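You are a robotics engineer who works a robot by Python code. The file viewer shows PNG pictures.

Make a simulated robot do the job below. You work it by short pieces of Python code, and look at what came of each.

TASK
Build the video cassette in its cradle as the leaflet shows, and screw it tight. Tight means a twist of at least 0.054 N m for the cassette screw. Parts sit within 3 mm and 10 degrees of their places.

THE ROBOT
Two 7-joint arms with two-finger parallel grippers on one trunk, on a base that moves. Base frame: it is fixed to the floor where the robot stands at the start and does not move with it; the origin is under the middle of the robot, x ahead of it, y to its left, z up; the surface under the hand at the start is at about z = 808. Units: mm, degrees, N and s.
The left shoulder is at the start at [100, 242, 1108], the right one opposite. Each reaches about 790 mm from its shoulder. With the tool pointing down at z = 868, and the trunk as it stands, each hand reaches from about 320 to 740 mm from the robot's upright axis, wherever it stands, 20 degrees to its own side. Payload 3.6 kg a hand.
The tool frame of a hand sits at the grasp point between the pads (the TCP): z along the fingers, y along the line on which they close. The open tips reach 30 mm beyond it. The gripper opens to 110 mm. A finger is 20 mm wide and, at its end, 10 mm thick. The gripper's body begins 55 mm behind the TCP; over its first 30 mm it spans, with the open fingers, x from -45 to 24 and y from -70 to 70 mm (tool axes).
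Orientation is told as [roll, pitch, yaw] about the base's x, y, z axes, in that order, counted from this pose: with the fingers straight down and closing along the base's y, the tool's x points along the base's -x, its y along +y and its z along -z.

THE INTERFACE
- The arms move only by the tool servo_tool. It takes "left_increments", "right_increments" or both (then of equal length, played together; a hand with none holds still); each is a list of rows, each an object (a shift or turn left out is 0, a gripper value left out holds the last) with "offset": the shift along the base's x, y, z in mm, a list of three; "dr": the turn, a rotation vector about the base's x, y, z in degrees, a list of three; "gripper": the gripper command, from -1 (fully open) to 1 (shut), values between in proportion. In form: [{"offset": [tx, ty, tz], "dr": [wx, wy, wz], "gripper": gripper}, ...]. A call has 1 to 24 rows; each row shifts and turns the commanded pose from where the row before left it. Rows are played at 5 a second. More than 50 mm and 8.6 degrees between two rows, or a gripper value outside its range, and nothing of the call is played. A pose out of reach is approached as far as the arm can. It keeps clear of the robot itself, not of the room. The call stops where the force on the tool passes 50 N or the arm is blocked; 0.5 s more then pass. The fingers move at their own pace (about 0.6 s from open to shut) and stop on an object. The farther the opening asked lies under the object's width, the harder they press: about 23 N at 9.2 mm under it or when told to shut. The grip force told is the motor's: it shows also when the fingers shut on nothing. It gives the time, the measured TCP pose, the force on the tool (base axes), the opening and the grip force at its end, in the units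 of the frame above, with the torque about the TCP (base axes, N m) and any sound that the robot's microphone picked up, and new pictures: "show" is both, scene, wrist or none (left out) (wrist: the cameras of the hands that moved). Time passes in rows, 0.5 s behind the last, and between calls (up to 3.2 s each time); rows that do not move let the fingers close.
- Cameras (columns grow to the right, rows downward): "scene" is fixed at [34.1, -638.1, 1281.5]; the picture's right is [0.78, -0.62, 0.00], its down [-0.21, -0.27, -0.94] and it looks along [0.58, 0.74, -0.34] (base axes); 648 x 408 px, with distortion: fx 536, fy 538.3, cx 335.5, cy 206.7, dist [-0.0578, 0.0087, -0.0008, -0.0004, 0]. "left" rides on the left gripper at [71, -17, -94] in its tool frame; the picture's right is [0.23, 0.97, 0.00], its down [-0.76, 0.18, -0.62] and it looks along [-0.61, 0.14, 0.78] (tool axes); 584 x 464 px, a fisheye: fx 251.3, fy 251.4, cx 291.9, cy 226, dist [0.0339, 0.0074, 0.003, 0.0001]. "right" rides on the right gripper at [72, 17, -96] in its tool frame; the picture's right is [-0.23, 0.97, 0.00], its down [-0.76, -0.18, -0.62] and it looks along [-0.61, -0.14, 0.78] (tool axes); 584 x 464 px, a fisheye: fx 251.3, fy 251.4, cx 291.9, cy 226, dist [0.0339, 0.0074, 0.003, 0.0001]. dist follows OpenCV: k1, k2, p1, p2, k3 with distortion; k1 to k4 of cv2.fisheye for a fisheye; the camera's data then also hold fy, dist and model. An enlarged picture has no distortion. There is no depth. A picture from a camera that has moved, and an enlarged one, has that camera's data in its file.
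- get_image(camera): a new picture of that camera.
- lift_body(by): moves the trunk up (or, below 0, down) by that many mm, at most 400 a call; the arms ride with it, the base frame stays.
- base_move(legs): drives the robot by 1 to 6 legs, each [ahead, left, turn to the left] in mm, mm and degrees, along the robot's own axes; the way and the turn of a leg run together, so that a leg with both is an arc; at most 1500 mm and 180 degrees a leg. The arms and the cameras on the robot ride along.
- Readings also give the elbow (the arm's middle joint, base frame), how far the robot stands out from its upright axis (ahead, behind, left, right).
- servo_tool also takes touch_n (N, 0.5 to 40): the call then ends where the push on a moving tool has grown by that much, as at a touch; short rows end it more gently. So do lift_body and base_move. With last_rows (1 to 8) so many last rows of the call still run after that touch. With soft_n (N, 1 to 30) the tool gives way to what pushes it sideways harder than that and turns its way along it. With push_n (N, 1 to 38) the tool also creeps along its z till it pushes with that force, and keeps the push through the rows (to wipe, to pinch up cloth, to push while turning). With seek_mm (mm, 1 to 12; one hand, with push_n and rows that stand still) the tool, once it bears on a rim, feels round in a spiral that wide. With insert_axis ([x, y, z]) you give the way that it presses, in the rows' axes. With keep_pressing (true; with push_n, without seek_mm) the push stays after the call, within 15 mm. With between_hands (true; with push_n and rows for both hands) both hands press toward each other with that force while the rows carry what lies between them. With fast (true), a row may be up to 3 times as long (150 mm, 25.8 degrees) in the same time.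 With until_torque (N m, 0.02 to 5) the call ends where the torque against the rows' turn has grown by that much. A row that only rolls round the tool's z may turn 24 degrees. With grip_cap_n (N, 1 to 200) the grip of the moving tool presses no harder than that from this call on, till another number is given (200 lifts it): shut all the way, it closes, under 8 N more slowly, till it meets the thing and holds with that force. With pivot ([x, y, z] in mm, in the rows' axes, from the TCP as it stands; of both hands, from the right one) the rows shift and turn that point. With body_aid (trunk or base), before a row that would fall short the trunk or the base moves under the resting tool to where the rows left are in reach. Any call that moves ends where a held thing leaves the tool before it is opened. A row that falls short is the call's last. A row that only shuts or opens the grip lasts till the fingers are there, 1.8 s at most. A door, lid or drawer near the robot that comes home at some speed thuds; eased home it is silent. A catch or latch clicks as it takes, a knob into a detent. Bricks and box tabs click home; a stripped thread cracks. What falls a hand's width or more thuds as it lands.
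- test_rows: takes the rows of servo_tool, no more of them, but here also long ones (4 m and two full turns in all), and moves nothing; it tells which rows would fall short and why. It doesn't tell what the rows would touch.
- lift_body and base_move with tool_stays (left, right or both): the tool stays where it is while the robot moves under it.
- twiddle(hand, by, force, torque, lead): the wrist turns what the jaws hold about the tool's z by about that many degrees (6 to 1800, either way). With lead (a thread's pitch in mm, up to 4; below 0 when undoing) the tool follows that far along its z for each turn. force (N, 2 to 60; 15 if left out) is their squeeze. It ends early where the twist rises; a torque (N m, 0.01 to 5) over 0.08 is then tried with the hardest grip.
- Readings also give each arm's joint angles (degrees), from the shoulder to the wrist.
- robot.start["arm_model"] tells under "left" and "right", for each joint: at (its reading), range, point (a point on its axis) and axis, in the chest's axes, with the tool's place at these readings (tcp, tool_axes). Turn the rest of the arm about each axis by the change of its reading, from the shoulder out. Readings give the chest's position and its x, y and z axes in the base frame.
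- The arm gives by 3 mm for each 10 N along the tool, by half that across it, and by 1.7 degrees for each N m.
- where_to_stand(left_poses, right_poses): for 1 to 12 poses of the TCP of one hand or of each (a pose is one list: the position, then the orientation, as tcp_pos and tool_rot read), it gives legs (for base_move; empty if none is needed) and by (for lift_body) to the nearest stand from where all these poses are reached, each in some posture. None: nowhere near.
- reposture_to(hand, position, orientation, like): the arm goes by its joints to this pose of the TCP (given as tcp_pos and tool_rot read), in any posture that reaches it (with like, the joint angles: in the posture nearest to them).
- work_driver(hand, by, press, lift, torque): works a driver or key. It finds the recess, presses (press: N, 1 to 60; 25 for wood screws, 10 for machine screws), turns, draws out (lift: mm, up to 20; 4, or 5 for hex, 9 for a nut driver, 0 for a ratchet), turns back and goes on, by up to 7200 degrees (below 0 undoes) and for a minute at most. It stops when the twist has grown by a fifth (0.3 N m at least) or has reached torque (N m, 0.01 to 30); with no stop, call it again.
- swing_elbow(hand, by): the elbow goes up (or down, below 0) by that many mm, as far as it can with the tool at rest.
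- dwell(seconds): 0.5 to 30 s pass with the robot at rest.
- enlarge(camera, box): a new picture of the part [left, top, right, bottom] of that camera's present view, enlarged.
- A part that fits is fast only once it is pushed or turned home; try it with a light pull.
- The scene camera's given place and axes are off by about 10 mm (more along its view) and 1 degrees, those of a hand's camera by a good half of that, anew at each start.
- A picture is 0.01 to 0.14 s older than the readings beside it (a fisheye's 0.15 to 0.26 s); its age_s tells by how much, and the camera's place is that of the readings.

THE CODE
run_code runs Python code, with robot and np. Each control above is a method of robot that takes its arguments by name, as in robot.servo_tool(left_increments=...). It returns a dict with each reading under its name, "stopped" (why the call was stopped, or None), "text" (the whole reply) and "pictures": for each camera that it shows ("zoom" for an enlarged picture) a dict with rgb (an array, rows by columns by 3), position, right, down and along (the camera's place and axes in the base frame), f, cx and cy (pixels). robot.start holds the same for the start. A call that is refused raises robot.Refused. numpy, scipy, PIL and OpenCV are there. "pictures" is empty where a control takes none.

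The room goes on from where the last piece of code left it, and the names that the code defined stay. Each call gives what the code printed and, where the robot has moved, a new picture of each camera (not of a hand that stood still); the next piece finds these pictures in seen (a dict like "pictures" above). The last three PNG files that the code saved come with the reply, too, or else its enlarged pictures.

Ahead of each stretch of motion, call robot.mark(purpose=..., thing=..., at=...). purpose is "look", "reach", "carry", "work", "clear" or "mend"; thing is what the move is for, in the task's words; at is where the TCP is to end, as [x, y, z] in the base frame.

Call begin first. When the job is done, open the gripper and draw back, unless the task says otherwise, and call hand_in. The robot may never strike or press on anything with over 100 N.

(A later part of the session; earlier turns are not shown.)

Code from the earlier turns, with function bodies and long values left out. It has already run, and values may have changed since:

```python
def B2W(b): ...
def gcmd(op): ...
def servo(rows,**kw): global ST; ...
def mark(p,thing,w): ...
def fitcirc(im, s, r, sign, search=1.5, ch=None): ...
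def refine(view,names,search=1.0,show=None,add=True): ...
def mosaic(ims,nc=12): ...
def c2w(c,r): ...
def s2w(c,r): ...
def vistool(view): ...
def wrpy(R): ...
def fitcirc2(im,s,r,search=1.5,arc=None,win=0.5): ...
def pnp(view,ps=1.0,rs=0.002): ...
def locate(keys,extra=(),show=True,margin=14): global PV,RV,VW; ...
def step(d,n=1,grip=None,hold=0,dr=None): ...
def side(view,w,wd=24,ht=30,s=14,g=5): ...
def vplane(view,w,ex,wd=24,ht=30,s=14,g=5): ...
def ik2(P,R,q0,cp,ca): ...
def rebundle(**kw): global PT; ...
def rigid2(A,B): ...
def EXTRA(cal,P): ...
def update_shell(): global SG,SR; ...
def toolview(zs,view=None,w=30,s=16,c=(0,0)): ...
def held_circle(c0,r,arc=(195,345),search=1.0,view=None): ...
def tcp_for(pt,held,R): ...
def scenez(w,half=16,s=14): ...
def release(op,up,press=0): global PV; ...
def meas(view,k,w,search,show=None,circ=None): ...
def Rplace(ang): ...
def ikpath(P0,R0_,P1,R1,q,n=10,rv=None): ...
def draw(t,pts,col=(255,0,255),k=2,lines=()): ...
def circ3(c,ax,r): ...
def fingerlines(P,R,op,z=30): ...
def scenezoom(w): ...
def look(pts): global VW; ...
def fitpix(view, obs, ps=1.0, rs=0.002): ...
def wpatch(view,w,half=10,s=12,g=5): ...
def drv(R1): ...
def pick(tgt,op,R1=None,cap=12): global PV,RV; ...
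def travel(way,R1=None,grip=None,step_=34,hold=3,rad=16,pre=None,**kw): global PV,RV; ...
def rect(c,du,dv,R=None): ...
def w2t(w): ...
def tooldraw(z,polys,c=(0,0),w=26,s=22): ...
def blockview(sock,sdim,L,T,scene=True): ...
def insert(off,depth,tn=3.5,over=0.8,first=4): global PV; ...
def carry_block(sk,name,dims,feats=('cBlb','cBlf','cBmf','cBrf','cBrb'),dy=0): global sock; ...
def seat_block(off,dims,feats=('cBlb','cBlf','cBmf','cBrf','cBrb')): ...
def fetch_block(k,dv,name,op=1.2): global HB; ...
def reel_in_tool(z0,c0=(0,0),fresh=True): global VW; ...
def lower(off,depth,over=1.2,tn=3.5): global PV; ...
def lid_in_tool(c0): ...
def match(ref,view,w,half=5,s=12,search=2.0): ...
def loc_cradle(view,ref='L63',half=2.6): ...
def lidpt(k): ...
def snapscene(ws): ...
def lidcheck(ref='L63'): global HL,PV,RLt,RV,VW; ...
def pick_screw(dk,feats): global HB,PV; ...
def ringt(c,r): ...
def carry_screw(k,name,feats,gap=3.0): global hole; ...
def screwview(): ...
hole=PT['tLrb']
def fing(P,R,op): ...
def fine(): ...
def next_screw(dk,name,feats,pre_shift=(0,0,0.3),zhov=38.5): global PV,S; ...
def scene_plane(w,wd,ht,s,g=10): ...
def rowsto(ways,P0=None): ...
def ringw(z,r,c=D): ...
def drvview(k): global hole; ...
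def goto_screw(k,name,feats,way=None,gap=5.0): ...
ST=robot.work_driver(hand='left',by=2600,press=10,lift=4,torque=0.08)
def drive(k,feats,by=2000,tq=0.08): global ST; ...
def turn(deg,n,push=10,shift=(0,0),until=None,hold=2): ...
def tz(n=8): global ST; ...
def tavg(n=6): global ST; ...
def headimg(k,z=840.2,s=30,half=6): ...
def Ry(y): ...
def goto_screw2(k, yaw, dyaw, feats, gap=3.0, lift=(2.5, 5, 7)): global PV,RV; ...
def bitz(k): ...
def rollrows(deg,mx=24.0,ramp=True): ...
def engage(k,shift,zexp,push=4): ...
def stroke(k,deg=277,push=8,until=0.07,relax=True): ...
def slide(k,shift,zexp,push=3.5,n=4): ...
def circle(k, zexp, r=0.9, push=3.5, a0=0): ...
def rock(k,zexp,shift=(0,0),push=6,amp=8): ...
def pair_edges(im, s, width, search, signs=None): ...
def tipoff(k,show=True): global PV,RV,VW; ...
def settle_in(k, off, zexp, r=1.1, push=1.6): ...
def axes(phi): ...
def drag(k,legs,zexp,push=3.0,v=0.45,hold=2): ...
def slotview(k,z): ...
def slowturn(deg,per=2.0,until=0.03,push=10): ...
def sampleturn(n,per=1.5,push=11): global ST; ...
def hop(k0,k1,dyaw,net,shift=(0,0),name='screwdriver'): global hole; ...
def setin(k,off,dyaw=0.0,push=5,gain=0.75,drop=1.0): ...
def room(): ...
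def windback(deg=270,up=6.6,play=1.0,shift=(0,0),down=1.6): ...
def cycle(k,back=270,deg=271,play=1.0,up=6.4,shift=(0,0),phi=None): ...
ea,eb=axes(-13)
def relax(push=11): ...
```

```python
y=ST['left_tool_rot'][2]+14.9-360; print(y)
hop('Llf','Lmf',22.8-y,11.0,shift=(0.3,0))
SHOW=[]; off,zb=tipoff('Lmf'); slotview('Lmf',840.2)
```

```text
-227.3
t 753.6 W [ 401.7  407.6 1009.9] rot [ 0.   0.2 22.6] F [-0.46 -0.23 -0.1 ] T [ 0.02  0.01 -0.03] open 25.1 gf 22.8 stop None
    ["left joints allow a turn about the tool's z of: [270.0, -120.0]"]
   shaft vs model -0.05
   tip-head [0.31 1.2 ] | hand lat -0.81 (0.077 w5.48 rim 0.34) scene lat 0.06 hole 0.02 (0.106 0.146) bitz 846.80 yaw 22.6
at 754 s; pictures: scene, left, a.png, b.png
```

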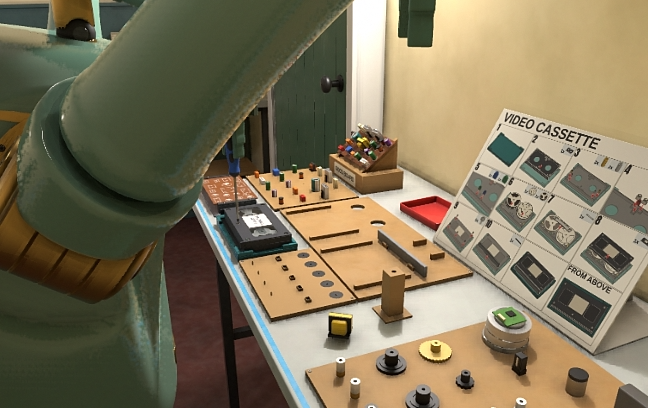

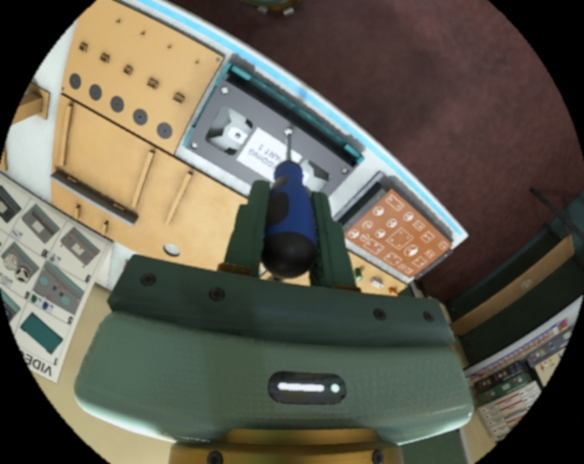

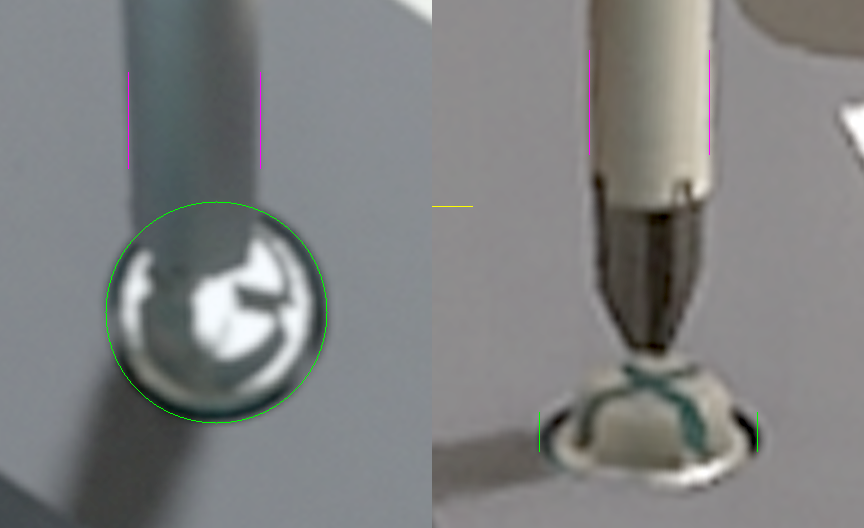

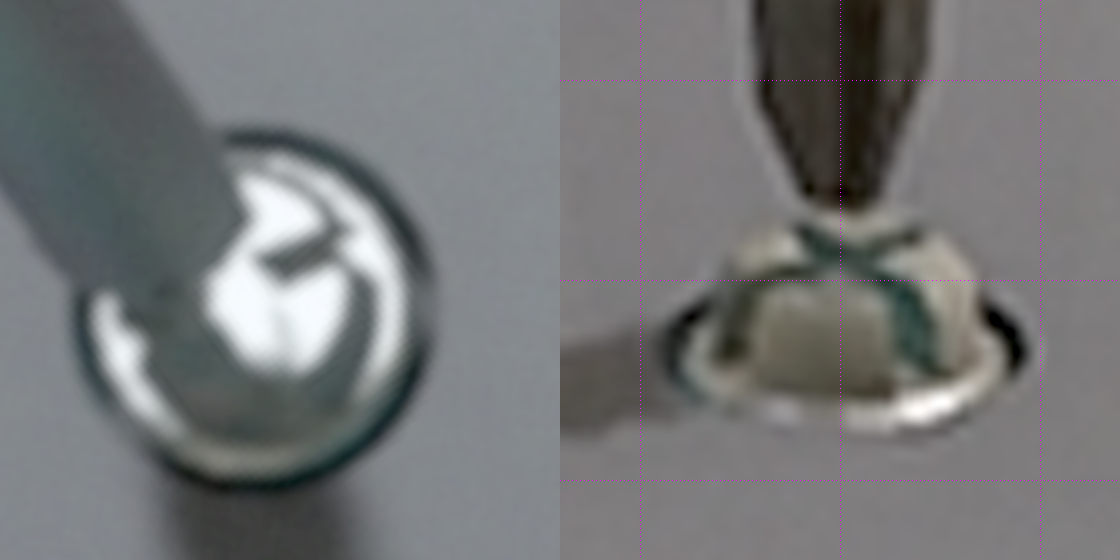

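```python
LB=[-0.3]
def setin(k,off,dyaw=0.0,push=5,gain=0.75,drop=0.8):
    if np.linalg.norm(off)>0.35 or dyaw: servo(step([-off[0]*gain,-off[1]*gain,0],1,dr=[0,0,dyaw],hold=1))
    servo(step([0,0,-drop],1,hold=4),push_n=push,keep_pressing=True)
    return tipoff(k)
mark('work','front middle screw',hole*[1,1,0]+[0,0,1004])
SHOW=[]
off,zb=setin('Lmf',off,gain=0.75)
if np.linalg.norm(off)<1.0:
    z=stroke('Lmf',264,push=9)
    print(room())
    z=cycle('Lmf',deg=270,up=6.4+(2.3 if z<843.6 else 0))
off,zb=tipoff('Lmf')
```

```text
t 754.1 W [ 403.79  407.12 1009.8 ] rot [ 0.   0.2 22.5] F [-0.77  0.93 -0.5 ] T [ 0.01 -0.02  0.04] open 25.1 gf 22.8 stop None
    ["left joints allow a turn about the tool's z of: [270.0, -120.0]"]
t 755.3 W [ 402.92  407.3  1009.1 ] rot [ 0.1  0.4 22.5] F [-0.67  0.96  3.9 ] T [ 0.05  0.11 -0.02] open 25.1 gf 22.8 stop None
    ["left joints allow a turn about the tool's z of: [270.0, -120.0]"]
   shaft vs model -0.05
   tip-head [-0.04  0.79] | hand lat -0.67 (0.078 w5.47 rim 0.34) scene lat -0.20 hole 0.04 (0.119 0.138) bitz 845.70 yaw 22.7
t 758.2 W [ 402.33  406.   1008.5 ] rot [ -0.7   0.1 118.8] F [1.4  0.58 8.1 ] T [-0.03 -0.21  0.05] open 25.1 gf 23.1 stop None
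    ["left joints allow a turn about the tool's z of: [10.0, -360.0]"]
   after stroke bitz 845.4
10.0
t 761.7 W [ 401.2  405.6 1010.1] rot [ 0.   0.2 29.8] F [ 1.93  0.51 -0.4 ] T [ 0.02  0.03 -0.01] open 25.1 gf 23.5 stop None
    ["left joints allow a turn about the tool's z of: [280.0, -110.0]"]
   shaft vs model -0.06
   tip-head [-0.37 -0.4 ] | hand lat 0.05 (0.065 w5.46 rim 0.35) scene lat -0.28 hole -0.22 (0.113 0.118) bitz 846.75 yaw 29.7
t 762.2 W [ 401.25  405.41 1010.2 ] rot [ 0.   0.2 29.6] F [-0.05 -0.22 -0.4 ] T [ 0.02 -0.03  0.  ] open 25.1 gf 22.8 stop None
    ["left joints allow a turn about the tool's z of: [280.0, -110.0]"]
t 763.5 W [ 401.78  406.89 1007.5 ] rot [-0.1  0.1 29.6] F [-0.34  0.12  2.5 ] T [-0.07 -0.04  0.  ] open 25.1 gf 23.1 stop None
    ["left joints allow a turn about the tool's z of: [280.0, -110.0]"]
   shaft vs model -0.10
   tip-head [0.53 0.3 ] | hand lat 0.13 (0.068 w5.47 rim 0.35) scene lat 0.46 hole -0.20 (0.100 0.116) bitz 845.00 yaw 29.6
t 766.8 W [ 402.75  407.15 1007.  ] rot [ -0.4   0.1 119.8] F [ 0.9  -0.28  8.8 ] T [ 0.01 -0.22  0.02] open 25.1 gf 23.4 stop None
    ["left joints allow a turn about the tool's z of: [10.0, -360.0]"]
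   after stroke bitz 844.9
   shaft vs model 0.21
   tip-head [1.61 0.57] | hand lat 1.58 (0.031 w5.47 rim 0.35) scene lat 1.46 hole -0.28 (0.108 0.129) bitz 844.90 yaw 119.9
at 767 s; pictures: scene, left, a.png
```

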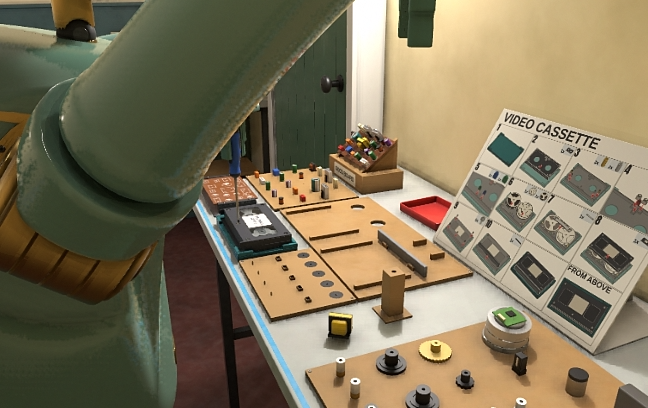

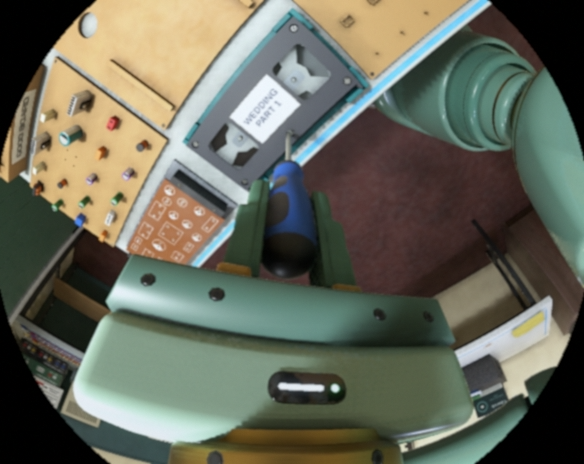

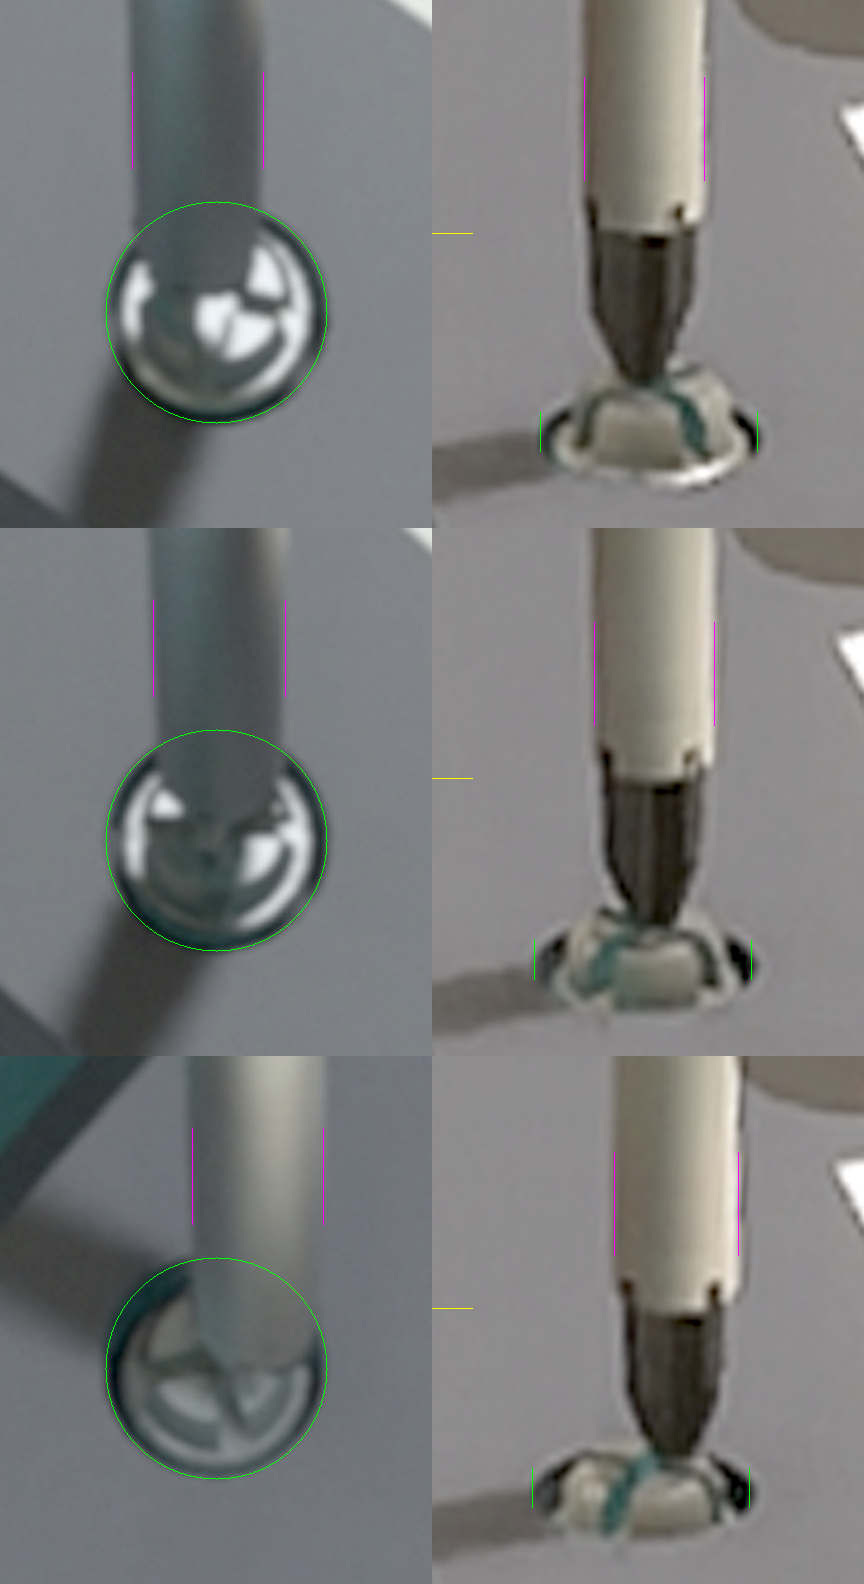

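```python
SHOW=[]
z=cycle('Lmf',back=270,play=22,deg=293,shift=(-0.3,-0.2))
if z is not None and not ST['stopped']:
    off,zb=tipoff('Lmf')
    z=cycle('Lmf',back=270,play=5,deg=275,up=6.4+(2.3 if z<842.4 else 0))
off,zb=tipoff('Lmf')
```

```text
t 770.5 W [ 402.64  408.36 1008.6 ] rot [ 0.1  0.4 51.7] F [ 0.81 -0.3  -1.4 ] T [-0.03 -0.03 -0.02] open 25.1 gf 23.0 stop None
    ["left joints allow a turn about the tool's z of: [300.0, -90.0]"]
   shaft vs model -0.03
   tip-head [0.87 3.51] | hand lat -0.81 (0.044 w5.47 rim 0.35) scene lat 0.14 hole -0.26 (0.100 0.122) bitz 845.95 yaw 51.9
too far off
   shaft vs model -0.01
   tip-head [0.85 3.44] | hand lat -0.79 (0.045 w5.47 rim 0.35) scene lat 0.14 hole -0.26 (0.099 0.122) bitz 845.95 yaw 51.9
   shaft vs model -0.03
   tip-head [0.87 3.51] | hand lat -0.81 (0.045 w5.47 rim 0.35) scene lat 0.14 hole -0.26 (0.100 0.125) bitz 845.95 yaw 51.9
at 770 s; pictures: scene, left, a.png
```

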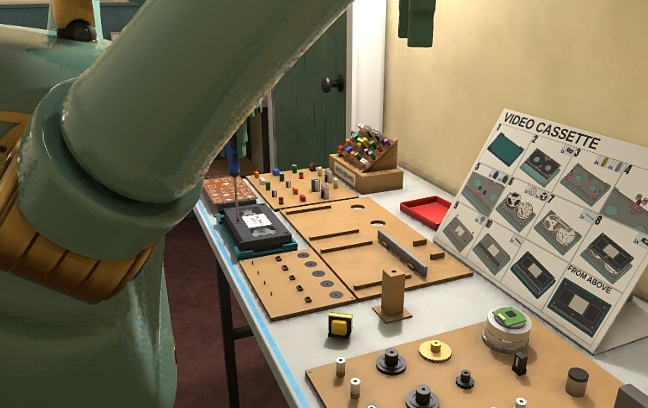

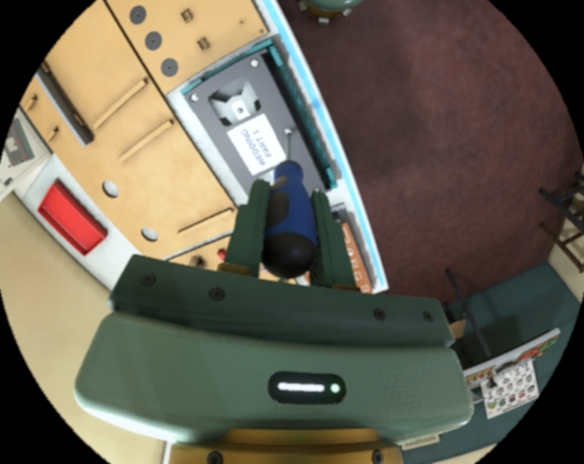

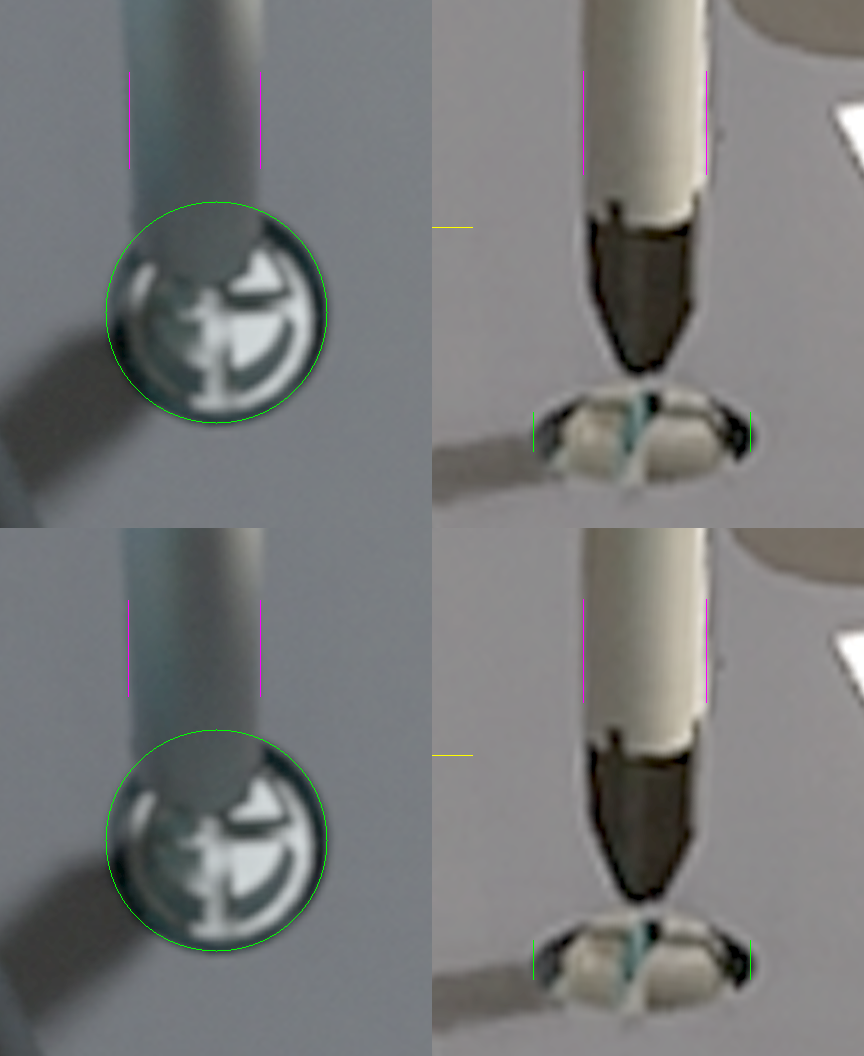

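```python
SHOW=[]
servo(step([-0.65,-2.6,0.3],1,hold=2)); off,zb=tipoff('Lmf')
if np.linalg.norm(off)<1.6:
    servo(step([-off[0]*0.6,-off[1]*0.6,0],2,dr=[0,0,16.5],hold=1))
    servo(step([0,0,-0.8],1,hold=4),push_n=5,keep_pressing=True); off,zb=tipoff('Lmf'); print(room())
```

```text
t 771.1 W [ 401.64  405.1  1009.5 ] rot [ 0.   0.2 51.7] F [ 0.39  0.1  -0.1 ] T [-0.03  0.04  0.  ] open 25.1 gf 23.3 stop None
    ["left joints allow a turn about the tool's z of: [300.0, -90.0]"]
   shaft vs model -0.25
   tip-head [-0.17 -0.81] | hand lat 0.21 (0.028 w5.46 rim 0.34) scene lat 0.00 hole -0.26 (0.097 0.144) bitz 845.25 yaw 51.8
t 771.9 W [ 400.97  402.95 1008.8 ] rot [ 0.1  0.1 68.4] F [ 0.3  -0.34 -0.3 ] T [ 0.01  0.01 -0.01] open 25.1 gf 22.9 stop None
    ["left joints allow a turn about the tool's z of: [320.0, -70.0]"]
t 773.1 W [ 400.97  404.5  1007.2 ] rot [-0.1  0.2 68.2] F [1.09 0.19 2.9 ] T [-0.09 -0.06 -0.03] open 25.1 gf 22.8 stop None
    ["left joints allow a turn about the tool's z of: [320.0, -70.0]"]
   shaft vs model 0.04
   tip-head [-0.2  -0.57] | hand lat -0.10 (0.032 w5.76 rim 0.35) scene lat -0.08 hole -0.26 (0.113 0.141) bitz 843.35 yaw 68.2
320.0
at 773 s; pictures: scene, left, a.png
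```

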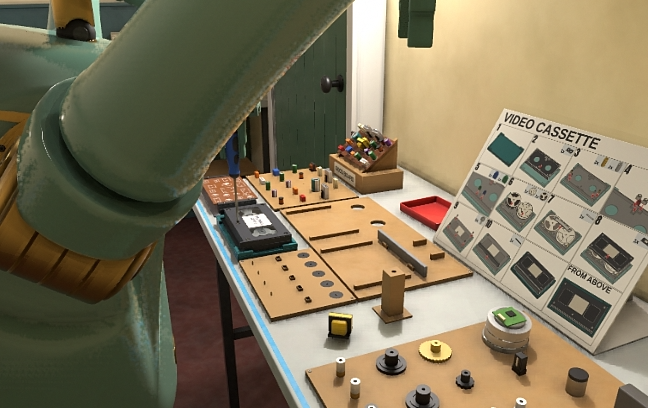

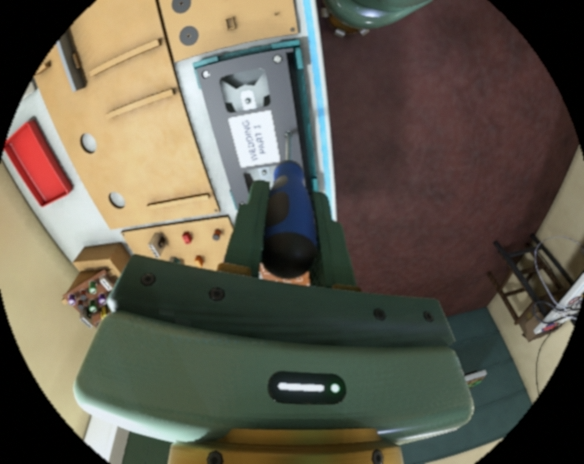

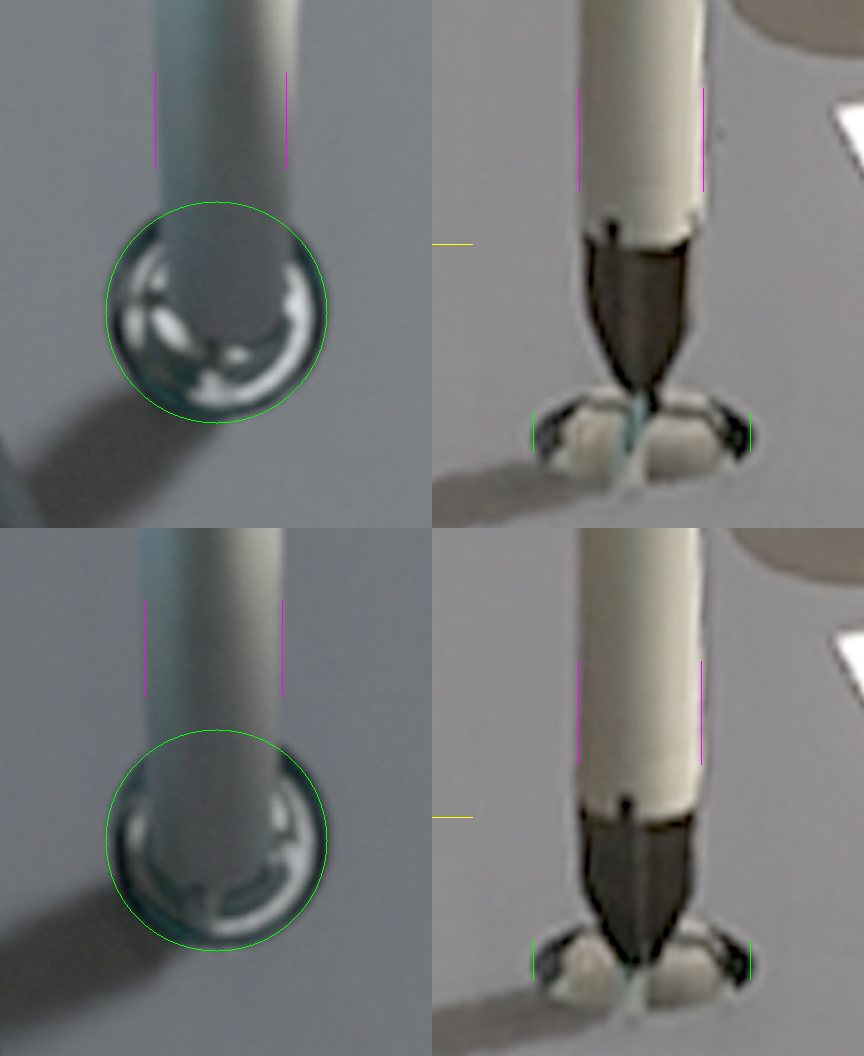

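```python
ea,eb=axes(68)
ok=drag('Lmf',[2.4*ea],841.85,push=3.0,v=0.3,hold=2)
SHOW=[]; off,zb=tipoff('Lmf')
```

```text
t 775.3 W [ 401.31  404.39 1006.9 ] rot [ 0.2  0.4 68.3] F [-1.42 -0.48  1.4 ] T [-0.14  0.07  0.02] open 25.1 gf 22.9 stop None
    ["left joints allow a turn about the tool's z of: [320.0, -70.0]"]
   drag bitz 843.75 841.85
   shaft vs model 0.03
   tip-head [-0.04 -1.2 ] | hand lat 0.15 (0.036 w5.62 rim 0.35) scene lat 0.20 hole -0.26 (0.108 0.141) bitz 843.75 yaw 68.3
at 775 s; pictures: scene, a.png
```

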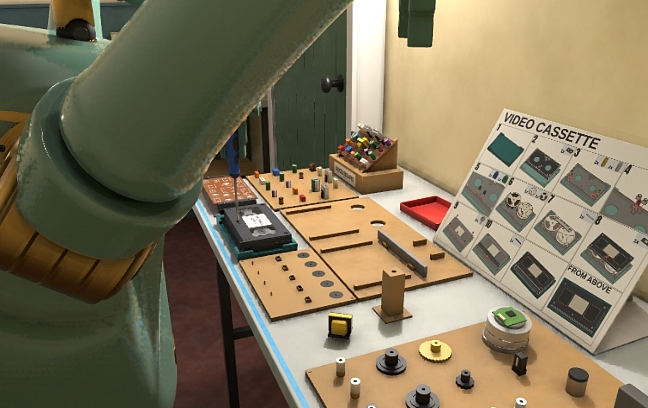

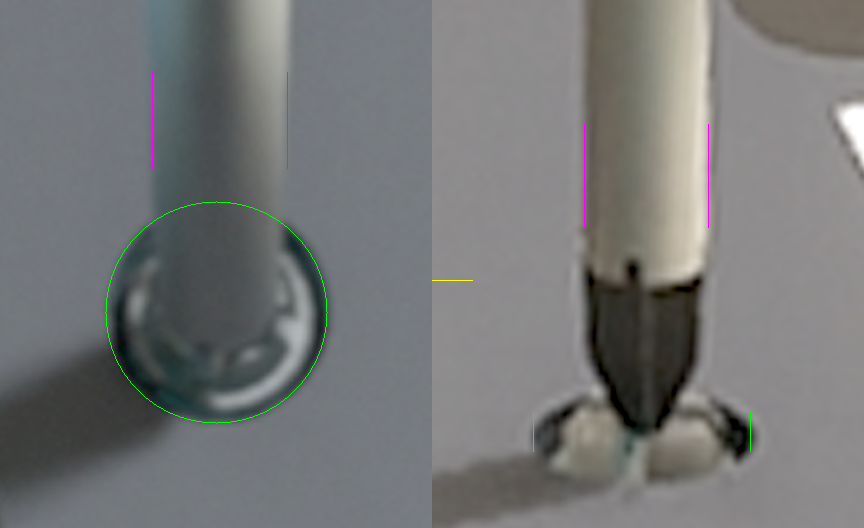

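```python
ok=drag('Lmf',[1.3*ea],841.85,push=3.0,v=0.3,hold=1)
relax(push=8)
z0=bitz('Lmf'); print(z0)
z=stroke('Lmf',308,push=9)
SHOW=[]; off,zb=tipoff('Lmf')
```

```text
t 776.7 W [ 403.3  407.4 1007.6] rot [ 0.2  0.3 68.3] F [0.19 0.05 2.  ] T [-0.08  0.04  0.01] open 25.1 gf 22.5 stop None
    ["left joints allow a turn about the tool's z of: [320.0, -70.0]"]
   drag bitz 844.5 841.85
t 777.5 W [ 403.38  407.11 1007.6 ] rot [ 0.1  0.1 68.3] F [-0.87 -0.23  6.3 ] T [-0.03  0.08 -0.04] open 25.1 gf 23.0 stop None
    ["left joints allow a turn about the tool's z of: [320.0, -70.0]"]
844.45
t 780.9 W [ 403.76  406.07 1003.6 ] rot [  0.3   0.3 120. ] F [-0.43 -0.32  9.4 ] T [-0.17  0.07 -0.02] open 25.1 gf 22.6 stop None
    ["left joints allow a turn about the tool's z of: [10.0, -360.0]"]
   after stroke bitz 841.55
   shaft vs model -0.21
   tip-head [ 0.31 -0.1 ] | hand lat 0.16 (0.024 w5.48 rim 0.32) scene lat 0.32 hole -0.66 (0.089 0.110) bitz 841.55 yaw 120.1
at 781 s; pictures: scene, left, a.png
```

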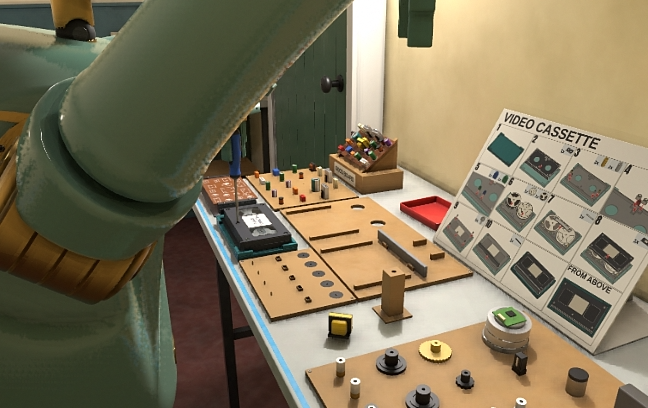

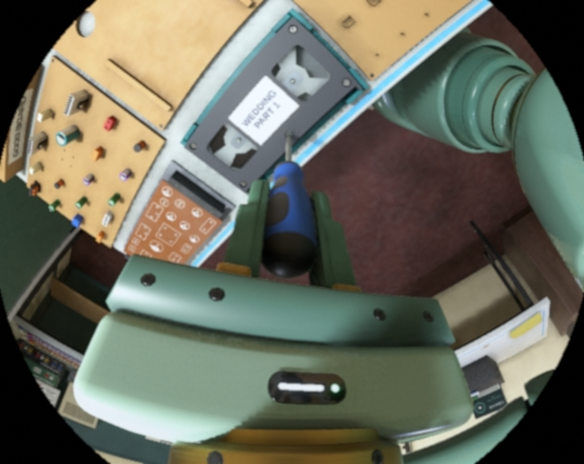

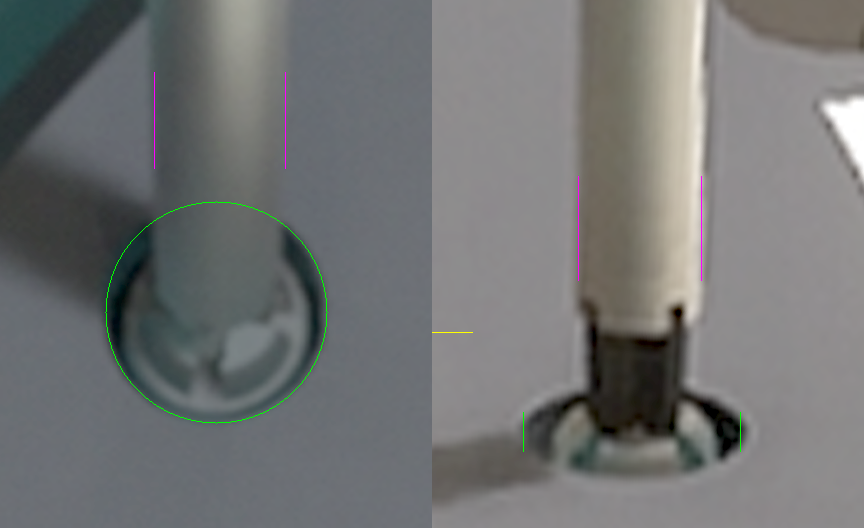

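```python
SHOW=[]
z=cycle('Lmf',back=270,play=3,deg=273,up=8.6)
if z is not None and not ST['stopped']:
    off,zb=tipoff('Lmf')
    eng=z<841.7
    z=cycle('Lmf',back=270,play=3 if eng else 1,deg=273,up=8.6 if eng else 6.6)
off,zb=tipoff('Lmf')
```

```text
t 784.3 W [ 401.49  406.82 1008.1 ] rot [ 0.  -0.1 33.3] F [-0.42  0.41 -1.  ] T [-0.    0.01  0.04] open 25.1 gf 22.6 stop None
    ["left joints allow a turn about the tool's z of: [280.0, -110.0]"]
   shaft vs model -0.14
   tip-head [1.66 2.71] | hand lat -0.74 (0.065 w5.46 rim 0.29) scene lat 1.08 hole -0.68 (0.109 0.113) bitz 845.25 yaw 33.3
t 785.1 W [ 400.04  404.88 1007.8 ] rot [-0.2  0.  33.1] F [ 0.3  -0.75 -0.8 ] T [ 0.01 -0.02  0.01] open 25.1 gf 22.9 stop None
    ["left joints allow a turn about the tool's z of: [290.0, -110.0]"]
   shaft vs model -0.30
   tip-head [-0.25  0.06] | hand lat -0.22 (0.056 w5.45 rim 0.28) scene lat -0.26 hole -0.60 (0.106 0.127) bitz 844.60 yaw 33.2
t 786.3 W [ 400.4   405.49 1007.5 ] rot [-0.3 -0.1 33.1] F [-0.12  0.07  3.9 ] T [-0.03 -0.03 -0.03] open 25.1 gf 23.1 stop None
    ["left joints allow a turn about the tool's z of: [280.0, -110.0]"]
   shaft vs model -0.25
   tip-head [-0.21 -0.71] | hand lat 0.36 (0.053 w5.45 rim 0.27) scene lat -0.06 hole -0.62 (0.110 0.127) bitz 843.55 yaw 33.3
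t 789.4 W [ 401.78  405.75 1005.9 ] rot [ -0.5  -0.5 120.5] F [-0.84  1.22  5.9 ] T [ 0.23 -0.02 -0.01] open 25.1 gf 23.5 stop None
    ["left joints allow a turn about the tool's z of: [10.0, -360.0]"]
   after stroke bitz 843.9
   shaft vs model 0.32
   tip-head [-0.36  0.91] | hand lat 0.31 (0.014 w5.47 rim 0.32) scene lat -0.54 hole -0.64 (0.083 0.138) bitz 843.90 yaw 120.5
t 792.9 W [ 400.4   407.04 1008.9 ] rot [-0.1  0.4 31.2] F [-0.55 -0.66 -1.2 ] T [-0.01 -0.    0.03] open 25.1 gf 23.0 stop None
    ["left joints allow a turn about the tool's z of: [280.0, -110.0]"]
   shaft vs model 0.21
   tip-head [-0.72 -2.08] | hand lat 1.03 (0.053 w5.46 rim 0.24) scene lat -0.28 hole -0.60 (0.098 0.130) bitz 844.85 yaw 31.4
t 793.9 W [ 401.13  408.58 1007.2 ] rot [-0.1  0.3 31.1] F [-0.29 -0.08 -1.2 ] T [ 0.02 -0.    0.04] open 25.1 gf 23.5 stop None
    ["left joints allow a turn about the tool's z of: [280.0, -110.0]"]
   shaft vs model 0.06
   tip-head [-0.08  0.7 ] | hand lat -0.58 (0.062 w5.47 rim 0.24) scene lat -0.22 hole -0.64 (0.102 0.107) bitz 844.90 yaw 31.2
t 794.4 W [ 401.06  408.46 1007.2 ] rot [-0.1  0.3 31.1] F [-0.3  -0.81 -0.9 ] T [ 0.   -0.01 -0.01] open 25.1 gf 22.7 stop None
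    ["left joints allow a turn about the tool's z of: [280.0, -110.0]"]
t 795.6 W [ 401.13  408.17 1005.7 ] rot [ 0.1  0.2 31.2] F [ 1.14 -0.01  4.1 ] T [ 0.07  0.14 -0.02] open 25.1 gf 22.2 stop None
    ["left joints allow a turn about the tool's z of: [280.0, -110.0]"]
   shaft vs model 0.17
   tip-head [0.19 0.32] | hand lat -0.11 (0.074 w5.46 rim 0.26) scene lat 0.12 hole -0.62 (0.122 0.113) bitz 843.40 yaw 31.3
t 798.9 W [ 401.21  406.33 1005.2 ] rot [ -0.6   0.2 118.7] F [1.31 0.14 8.5 ] T [ 0.02 -0.09  0.01] open 25.1 gf 23.1 stop None
    ["left joints allow a turn about the tool's z of: [10.0, -360.0]"]
   after stroke bitz 843.1
   shaft vs model -0.06
   tip-head [1.03 0.36] | hand lat 1.03 (0.038 w5.48 rim 0.28) scene lat 0.94 hole -0.60 (0.108 0.106) bitz 843.10 yaw 118.8
at 799 s; pictures: scene, a.png
```

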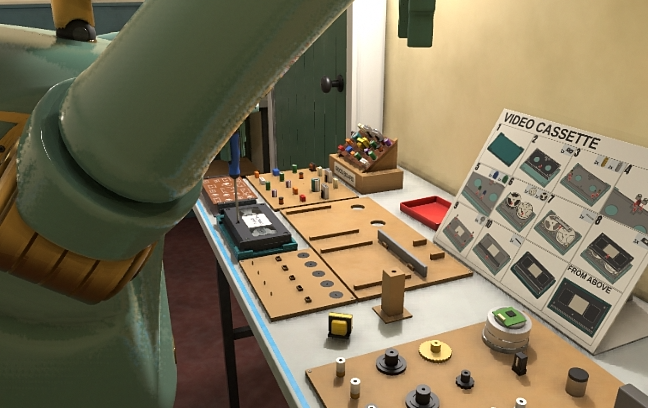

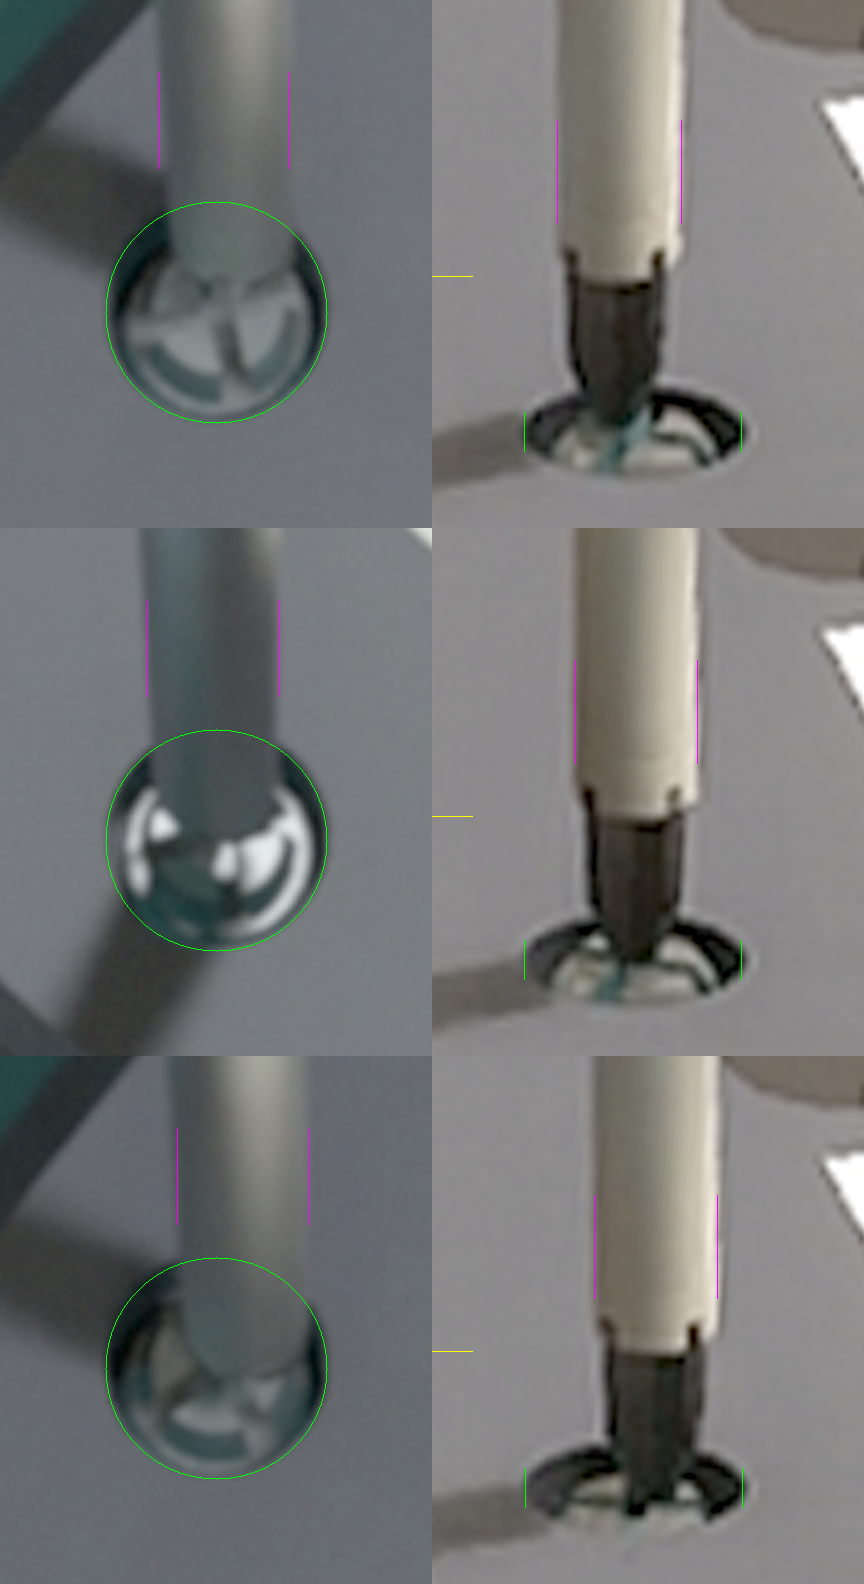

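```python
windback(deg=230.5,up=6.8,play=0.0,shift=(0.2,0.2),down=1.4)
SHOW=[]; off,zb=tipoff('Lmf'); slotview('Lmf',837.0)
```

```text
t 802.4 W [ 402.34  406.73 1007.1 ] rot [ -0.2   0.1 -11.1] F [ 0.43  0.32 -0.8 ] T [-0.01  0.02 -0.02] open 25.1 gf 23.6 stop None
    ["left joints allow a turn about the tool's z of: [240.0, -150.0]"]
   shaft vs model 0.03
   tip-head [-0.62 -0.64] | hand lat 0.63 (0.085 w5.46 rim 0.19) scene lat -0.48 hole -0.60 (0.093 0.113) bitz 844.55 yaw -11.0
at 802 s; pictures: scene, left, a.png, b.png
```

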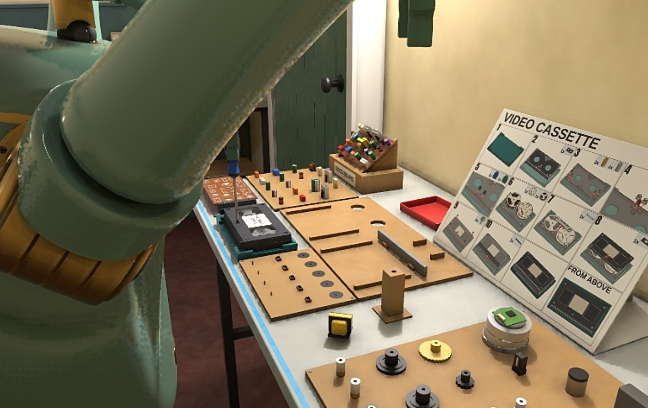

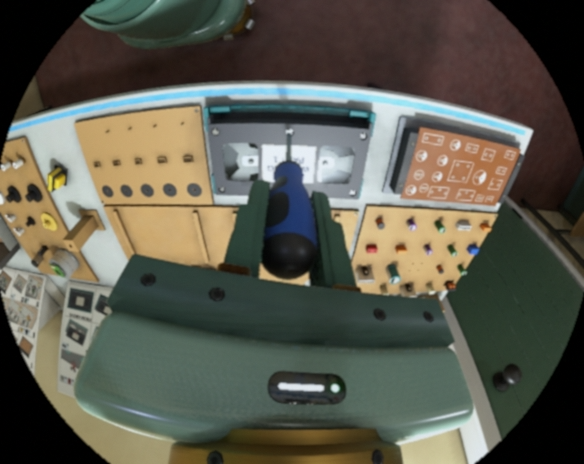

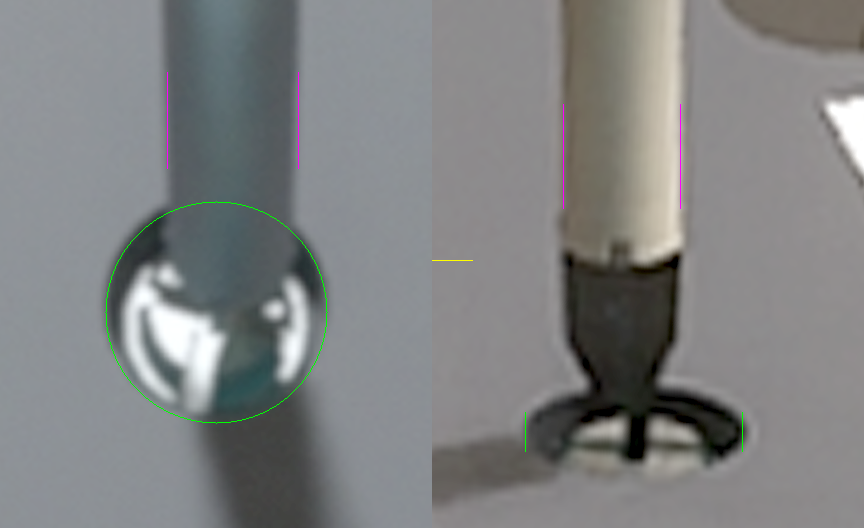

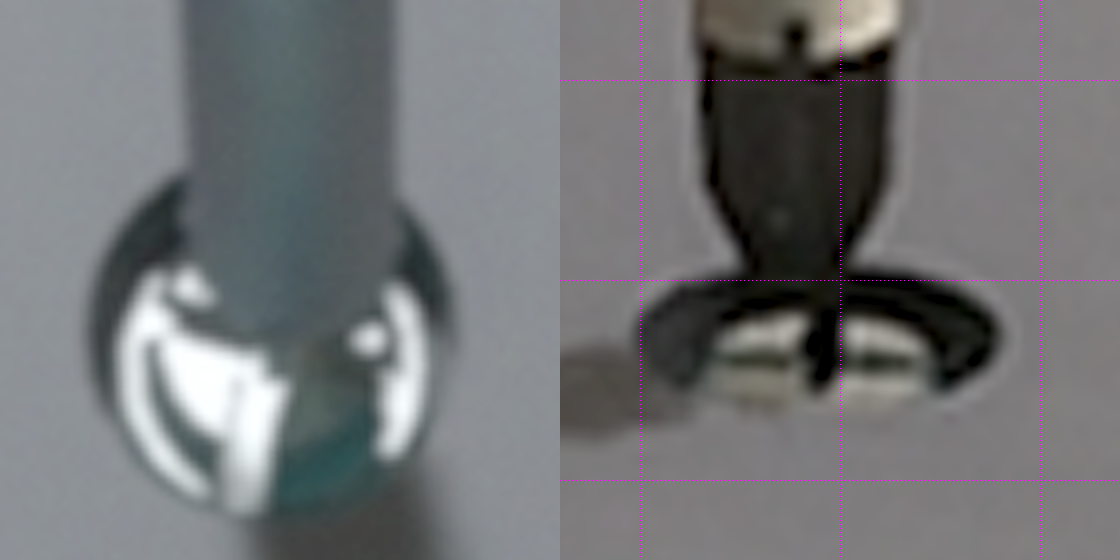

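```python
def fullin(k,phi,off,zeng=841.3,centre=(0.1,0.0),tries=3):
    ea,eb=axes(phi); off=np.array(off)-centre
    a,b=off@ea,off@eb
    # put the smaller coordinate to zero and keep about 0.6 mm on the other
    if abs(a)>abs(b): tgt=np.sign(a)*min(abs(a),0.6)*ea
    else: tgt=np.sign(b)*min(abs(b),0.6)*eb
    d=(tgt-off)*0.75
    if np.linalg.norm(d)>0.2: servo(step([d[0],d[1],0],1,hold=1))
    servo(step([0,0,-1.0],1,hold=4),push_n=4,keep_pressing=True)
    for i in range(tries):
        off,zb=tipoff(k)
        if zb<zeng: return True
        off=off-centre; T=np.array(ST['left_torque']); pre=B2W([T[1]/0.171,-T[0]/0.171,0])[:2]   # where the hand already pulls the tip
        u=-off/max(np.linalg.norm(off),1e-6); d=u*(np.linalg.norm(off)+0.95)-pre*0.8
        print('   drag',d.round(2),'pre',pre.round(2))
        if drag(k,[d],zeng-1.3,push=3.0,v=0.25,hold=2): return True
    off,zb=tipoff(k); return zb<zeng
SHOW=[]
ok=fullin('Lmf',-12.5,off,tries=2); print(ok)
```

```text
t 802.8 W [ 401.91  405.27 1007.5 ] rot [ -0.1   0.1 -11.1] F [ 0.1   0.03 -0.5 ] T [ 0.03  0.01 -0.04] open 25.1 gf 22.8 stop None
    ["left joints allow a turn about the tool's z of: [240.0, -150.0]"]
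t 804.0 W [ 402.73  406.83 1005.1 ] rot [ -0.2   0.  -11.1] F [-0.05 -0.22  5.  ] T [-0.06 -0.03  0.  ] open 25.1 gf 23.4 stop None
    ["left joints allow a turn about the tool's z of: [240.0, -150.0]"]
   shaft vs model -0.01
   tip-head [ 0.1  -0.78] | hand lat 0.79 (0.084 w5.46 rim 0.19) scene lat 0.26 hole -0.60 (0.113 0.123) bitz 842.65 yaw -11.0
   drag [0.11 1.47] pre [-0.15  0.32]
t 805.9 W [ 402.12  408.74 1005.9 ] rot [ -0.3   0.  -11.1] F [ 1.55 -1.14  0.4 ] T [-0.06 -0.07  0.04] open 25.1 gf 23.2 stop None
    ["left joints allow a turn about the tool's z of: [240.0, -150.0]"]
   drag bitz 842.95 840.0
   shaft vs model -0.03
   tip-head [ 0.13 -0.28] | hand lat 0.28 (0.088 w5.46 rim 0.22) scene lat 0.18 hole -0.60 (0.113 0.114) bitz 842.95 yaw -11.0
   drag [0.21 0.92] pre [-0.4   0.38]
t 807.3 W [ 402.19  408.86 1003.7 ] rot [ -0.3   0.3 -11.1] F [ 0.53 -1.2  -0.3 ] T [-0.17  0.08  0.  ] open 25.1 gf 23.5 stop None
    ["left joints allow a turn about the tool's z of: [240.0, -150.0]"]
   drag bitz 841.8 840.0
   shaft vs model -0.06
   tip-head [0.14 0.2 ] | hand lat -0.20 (0.090 w5.46 rim 0.23) scene lat 0.10 hole -0.64 (0.103 0.102) bitz 841.80 yaw -11.0
False
at 807 s; pictures: scene, left, a.png
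```

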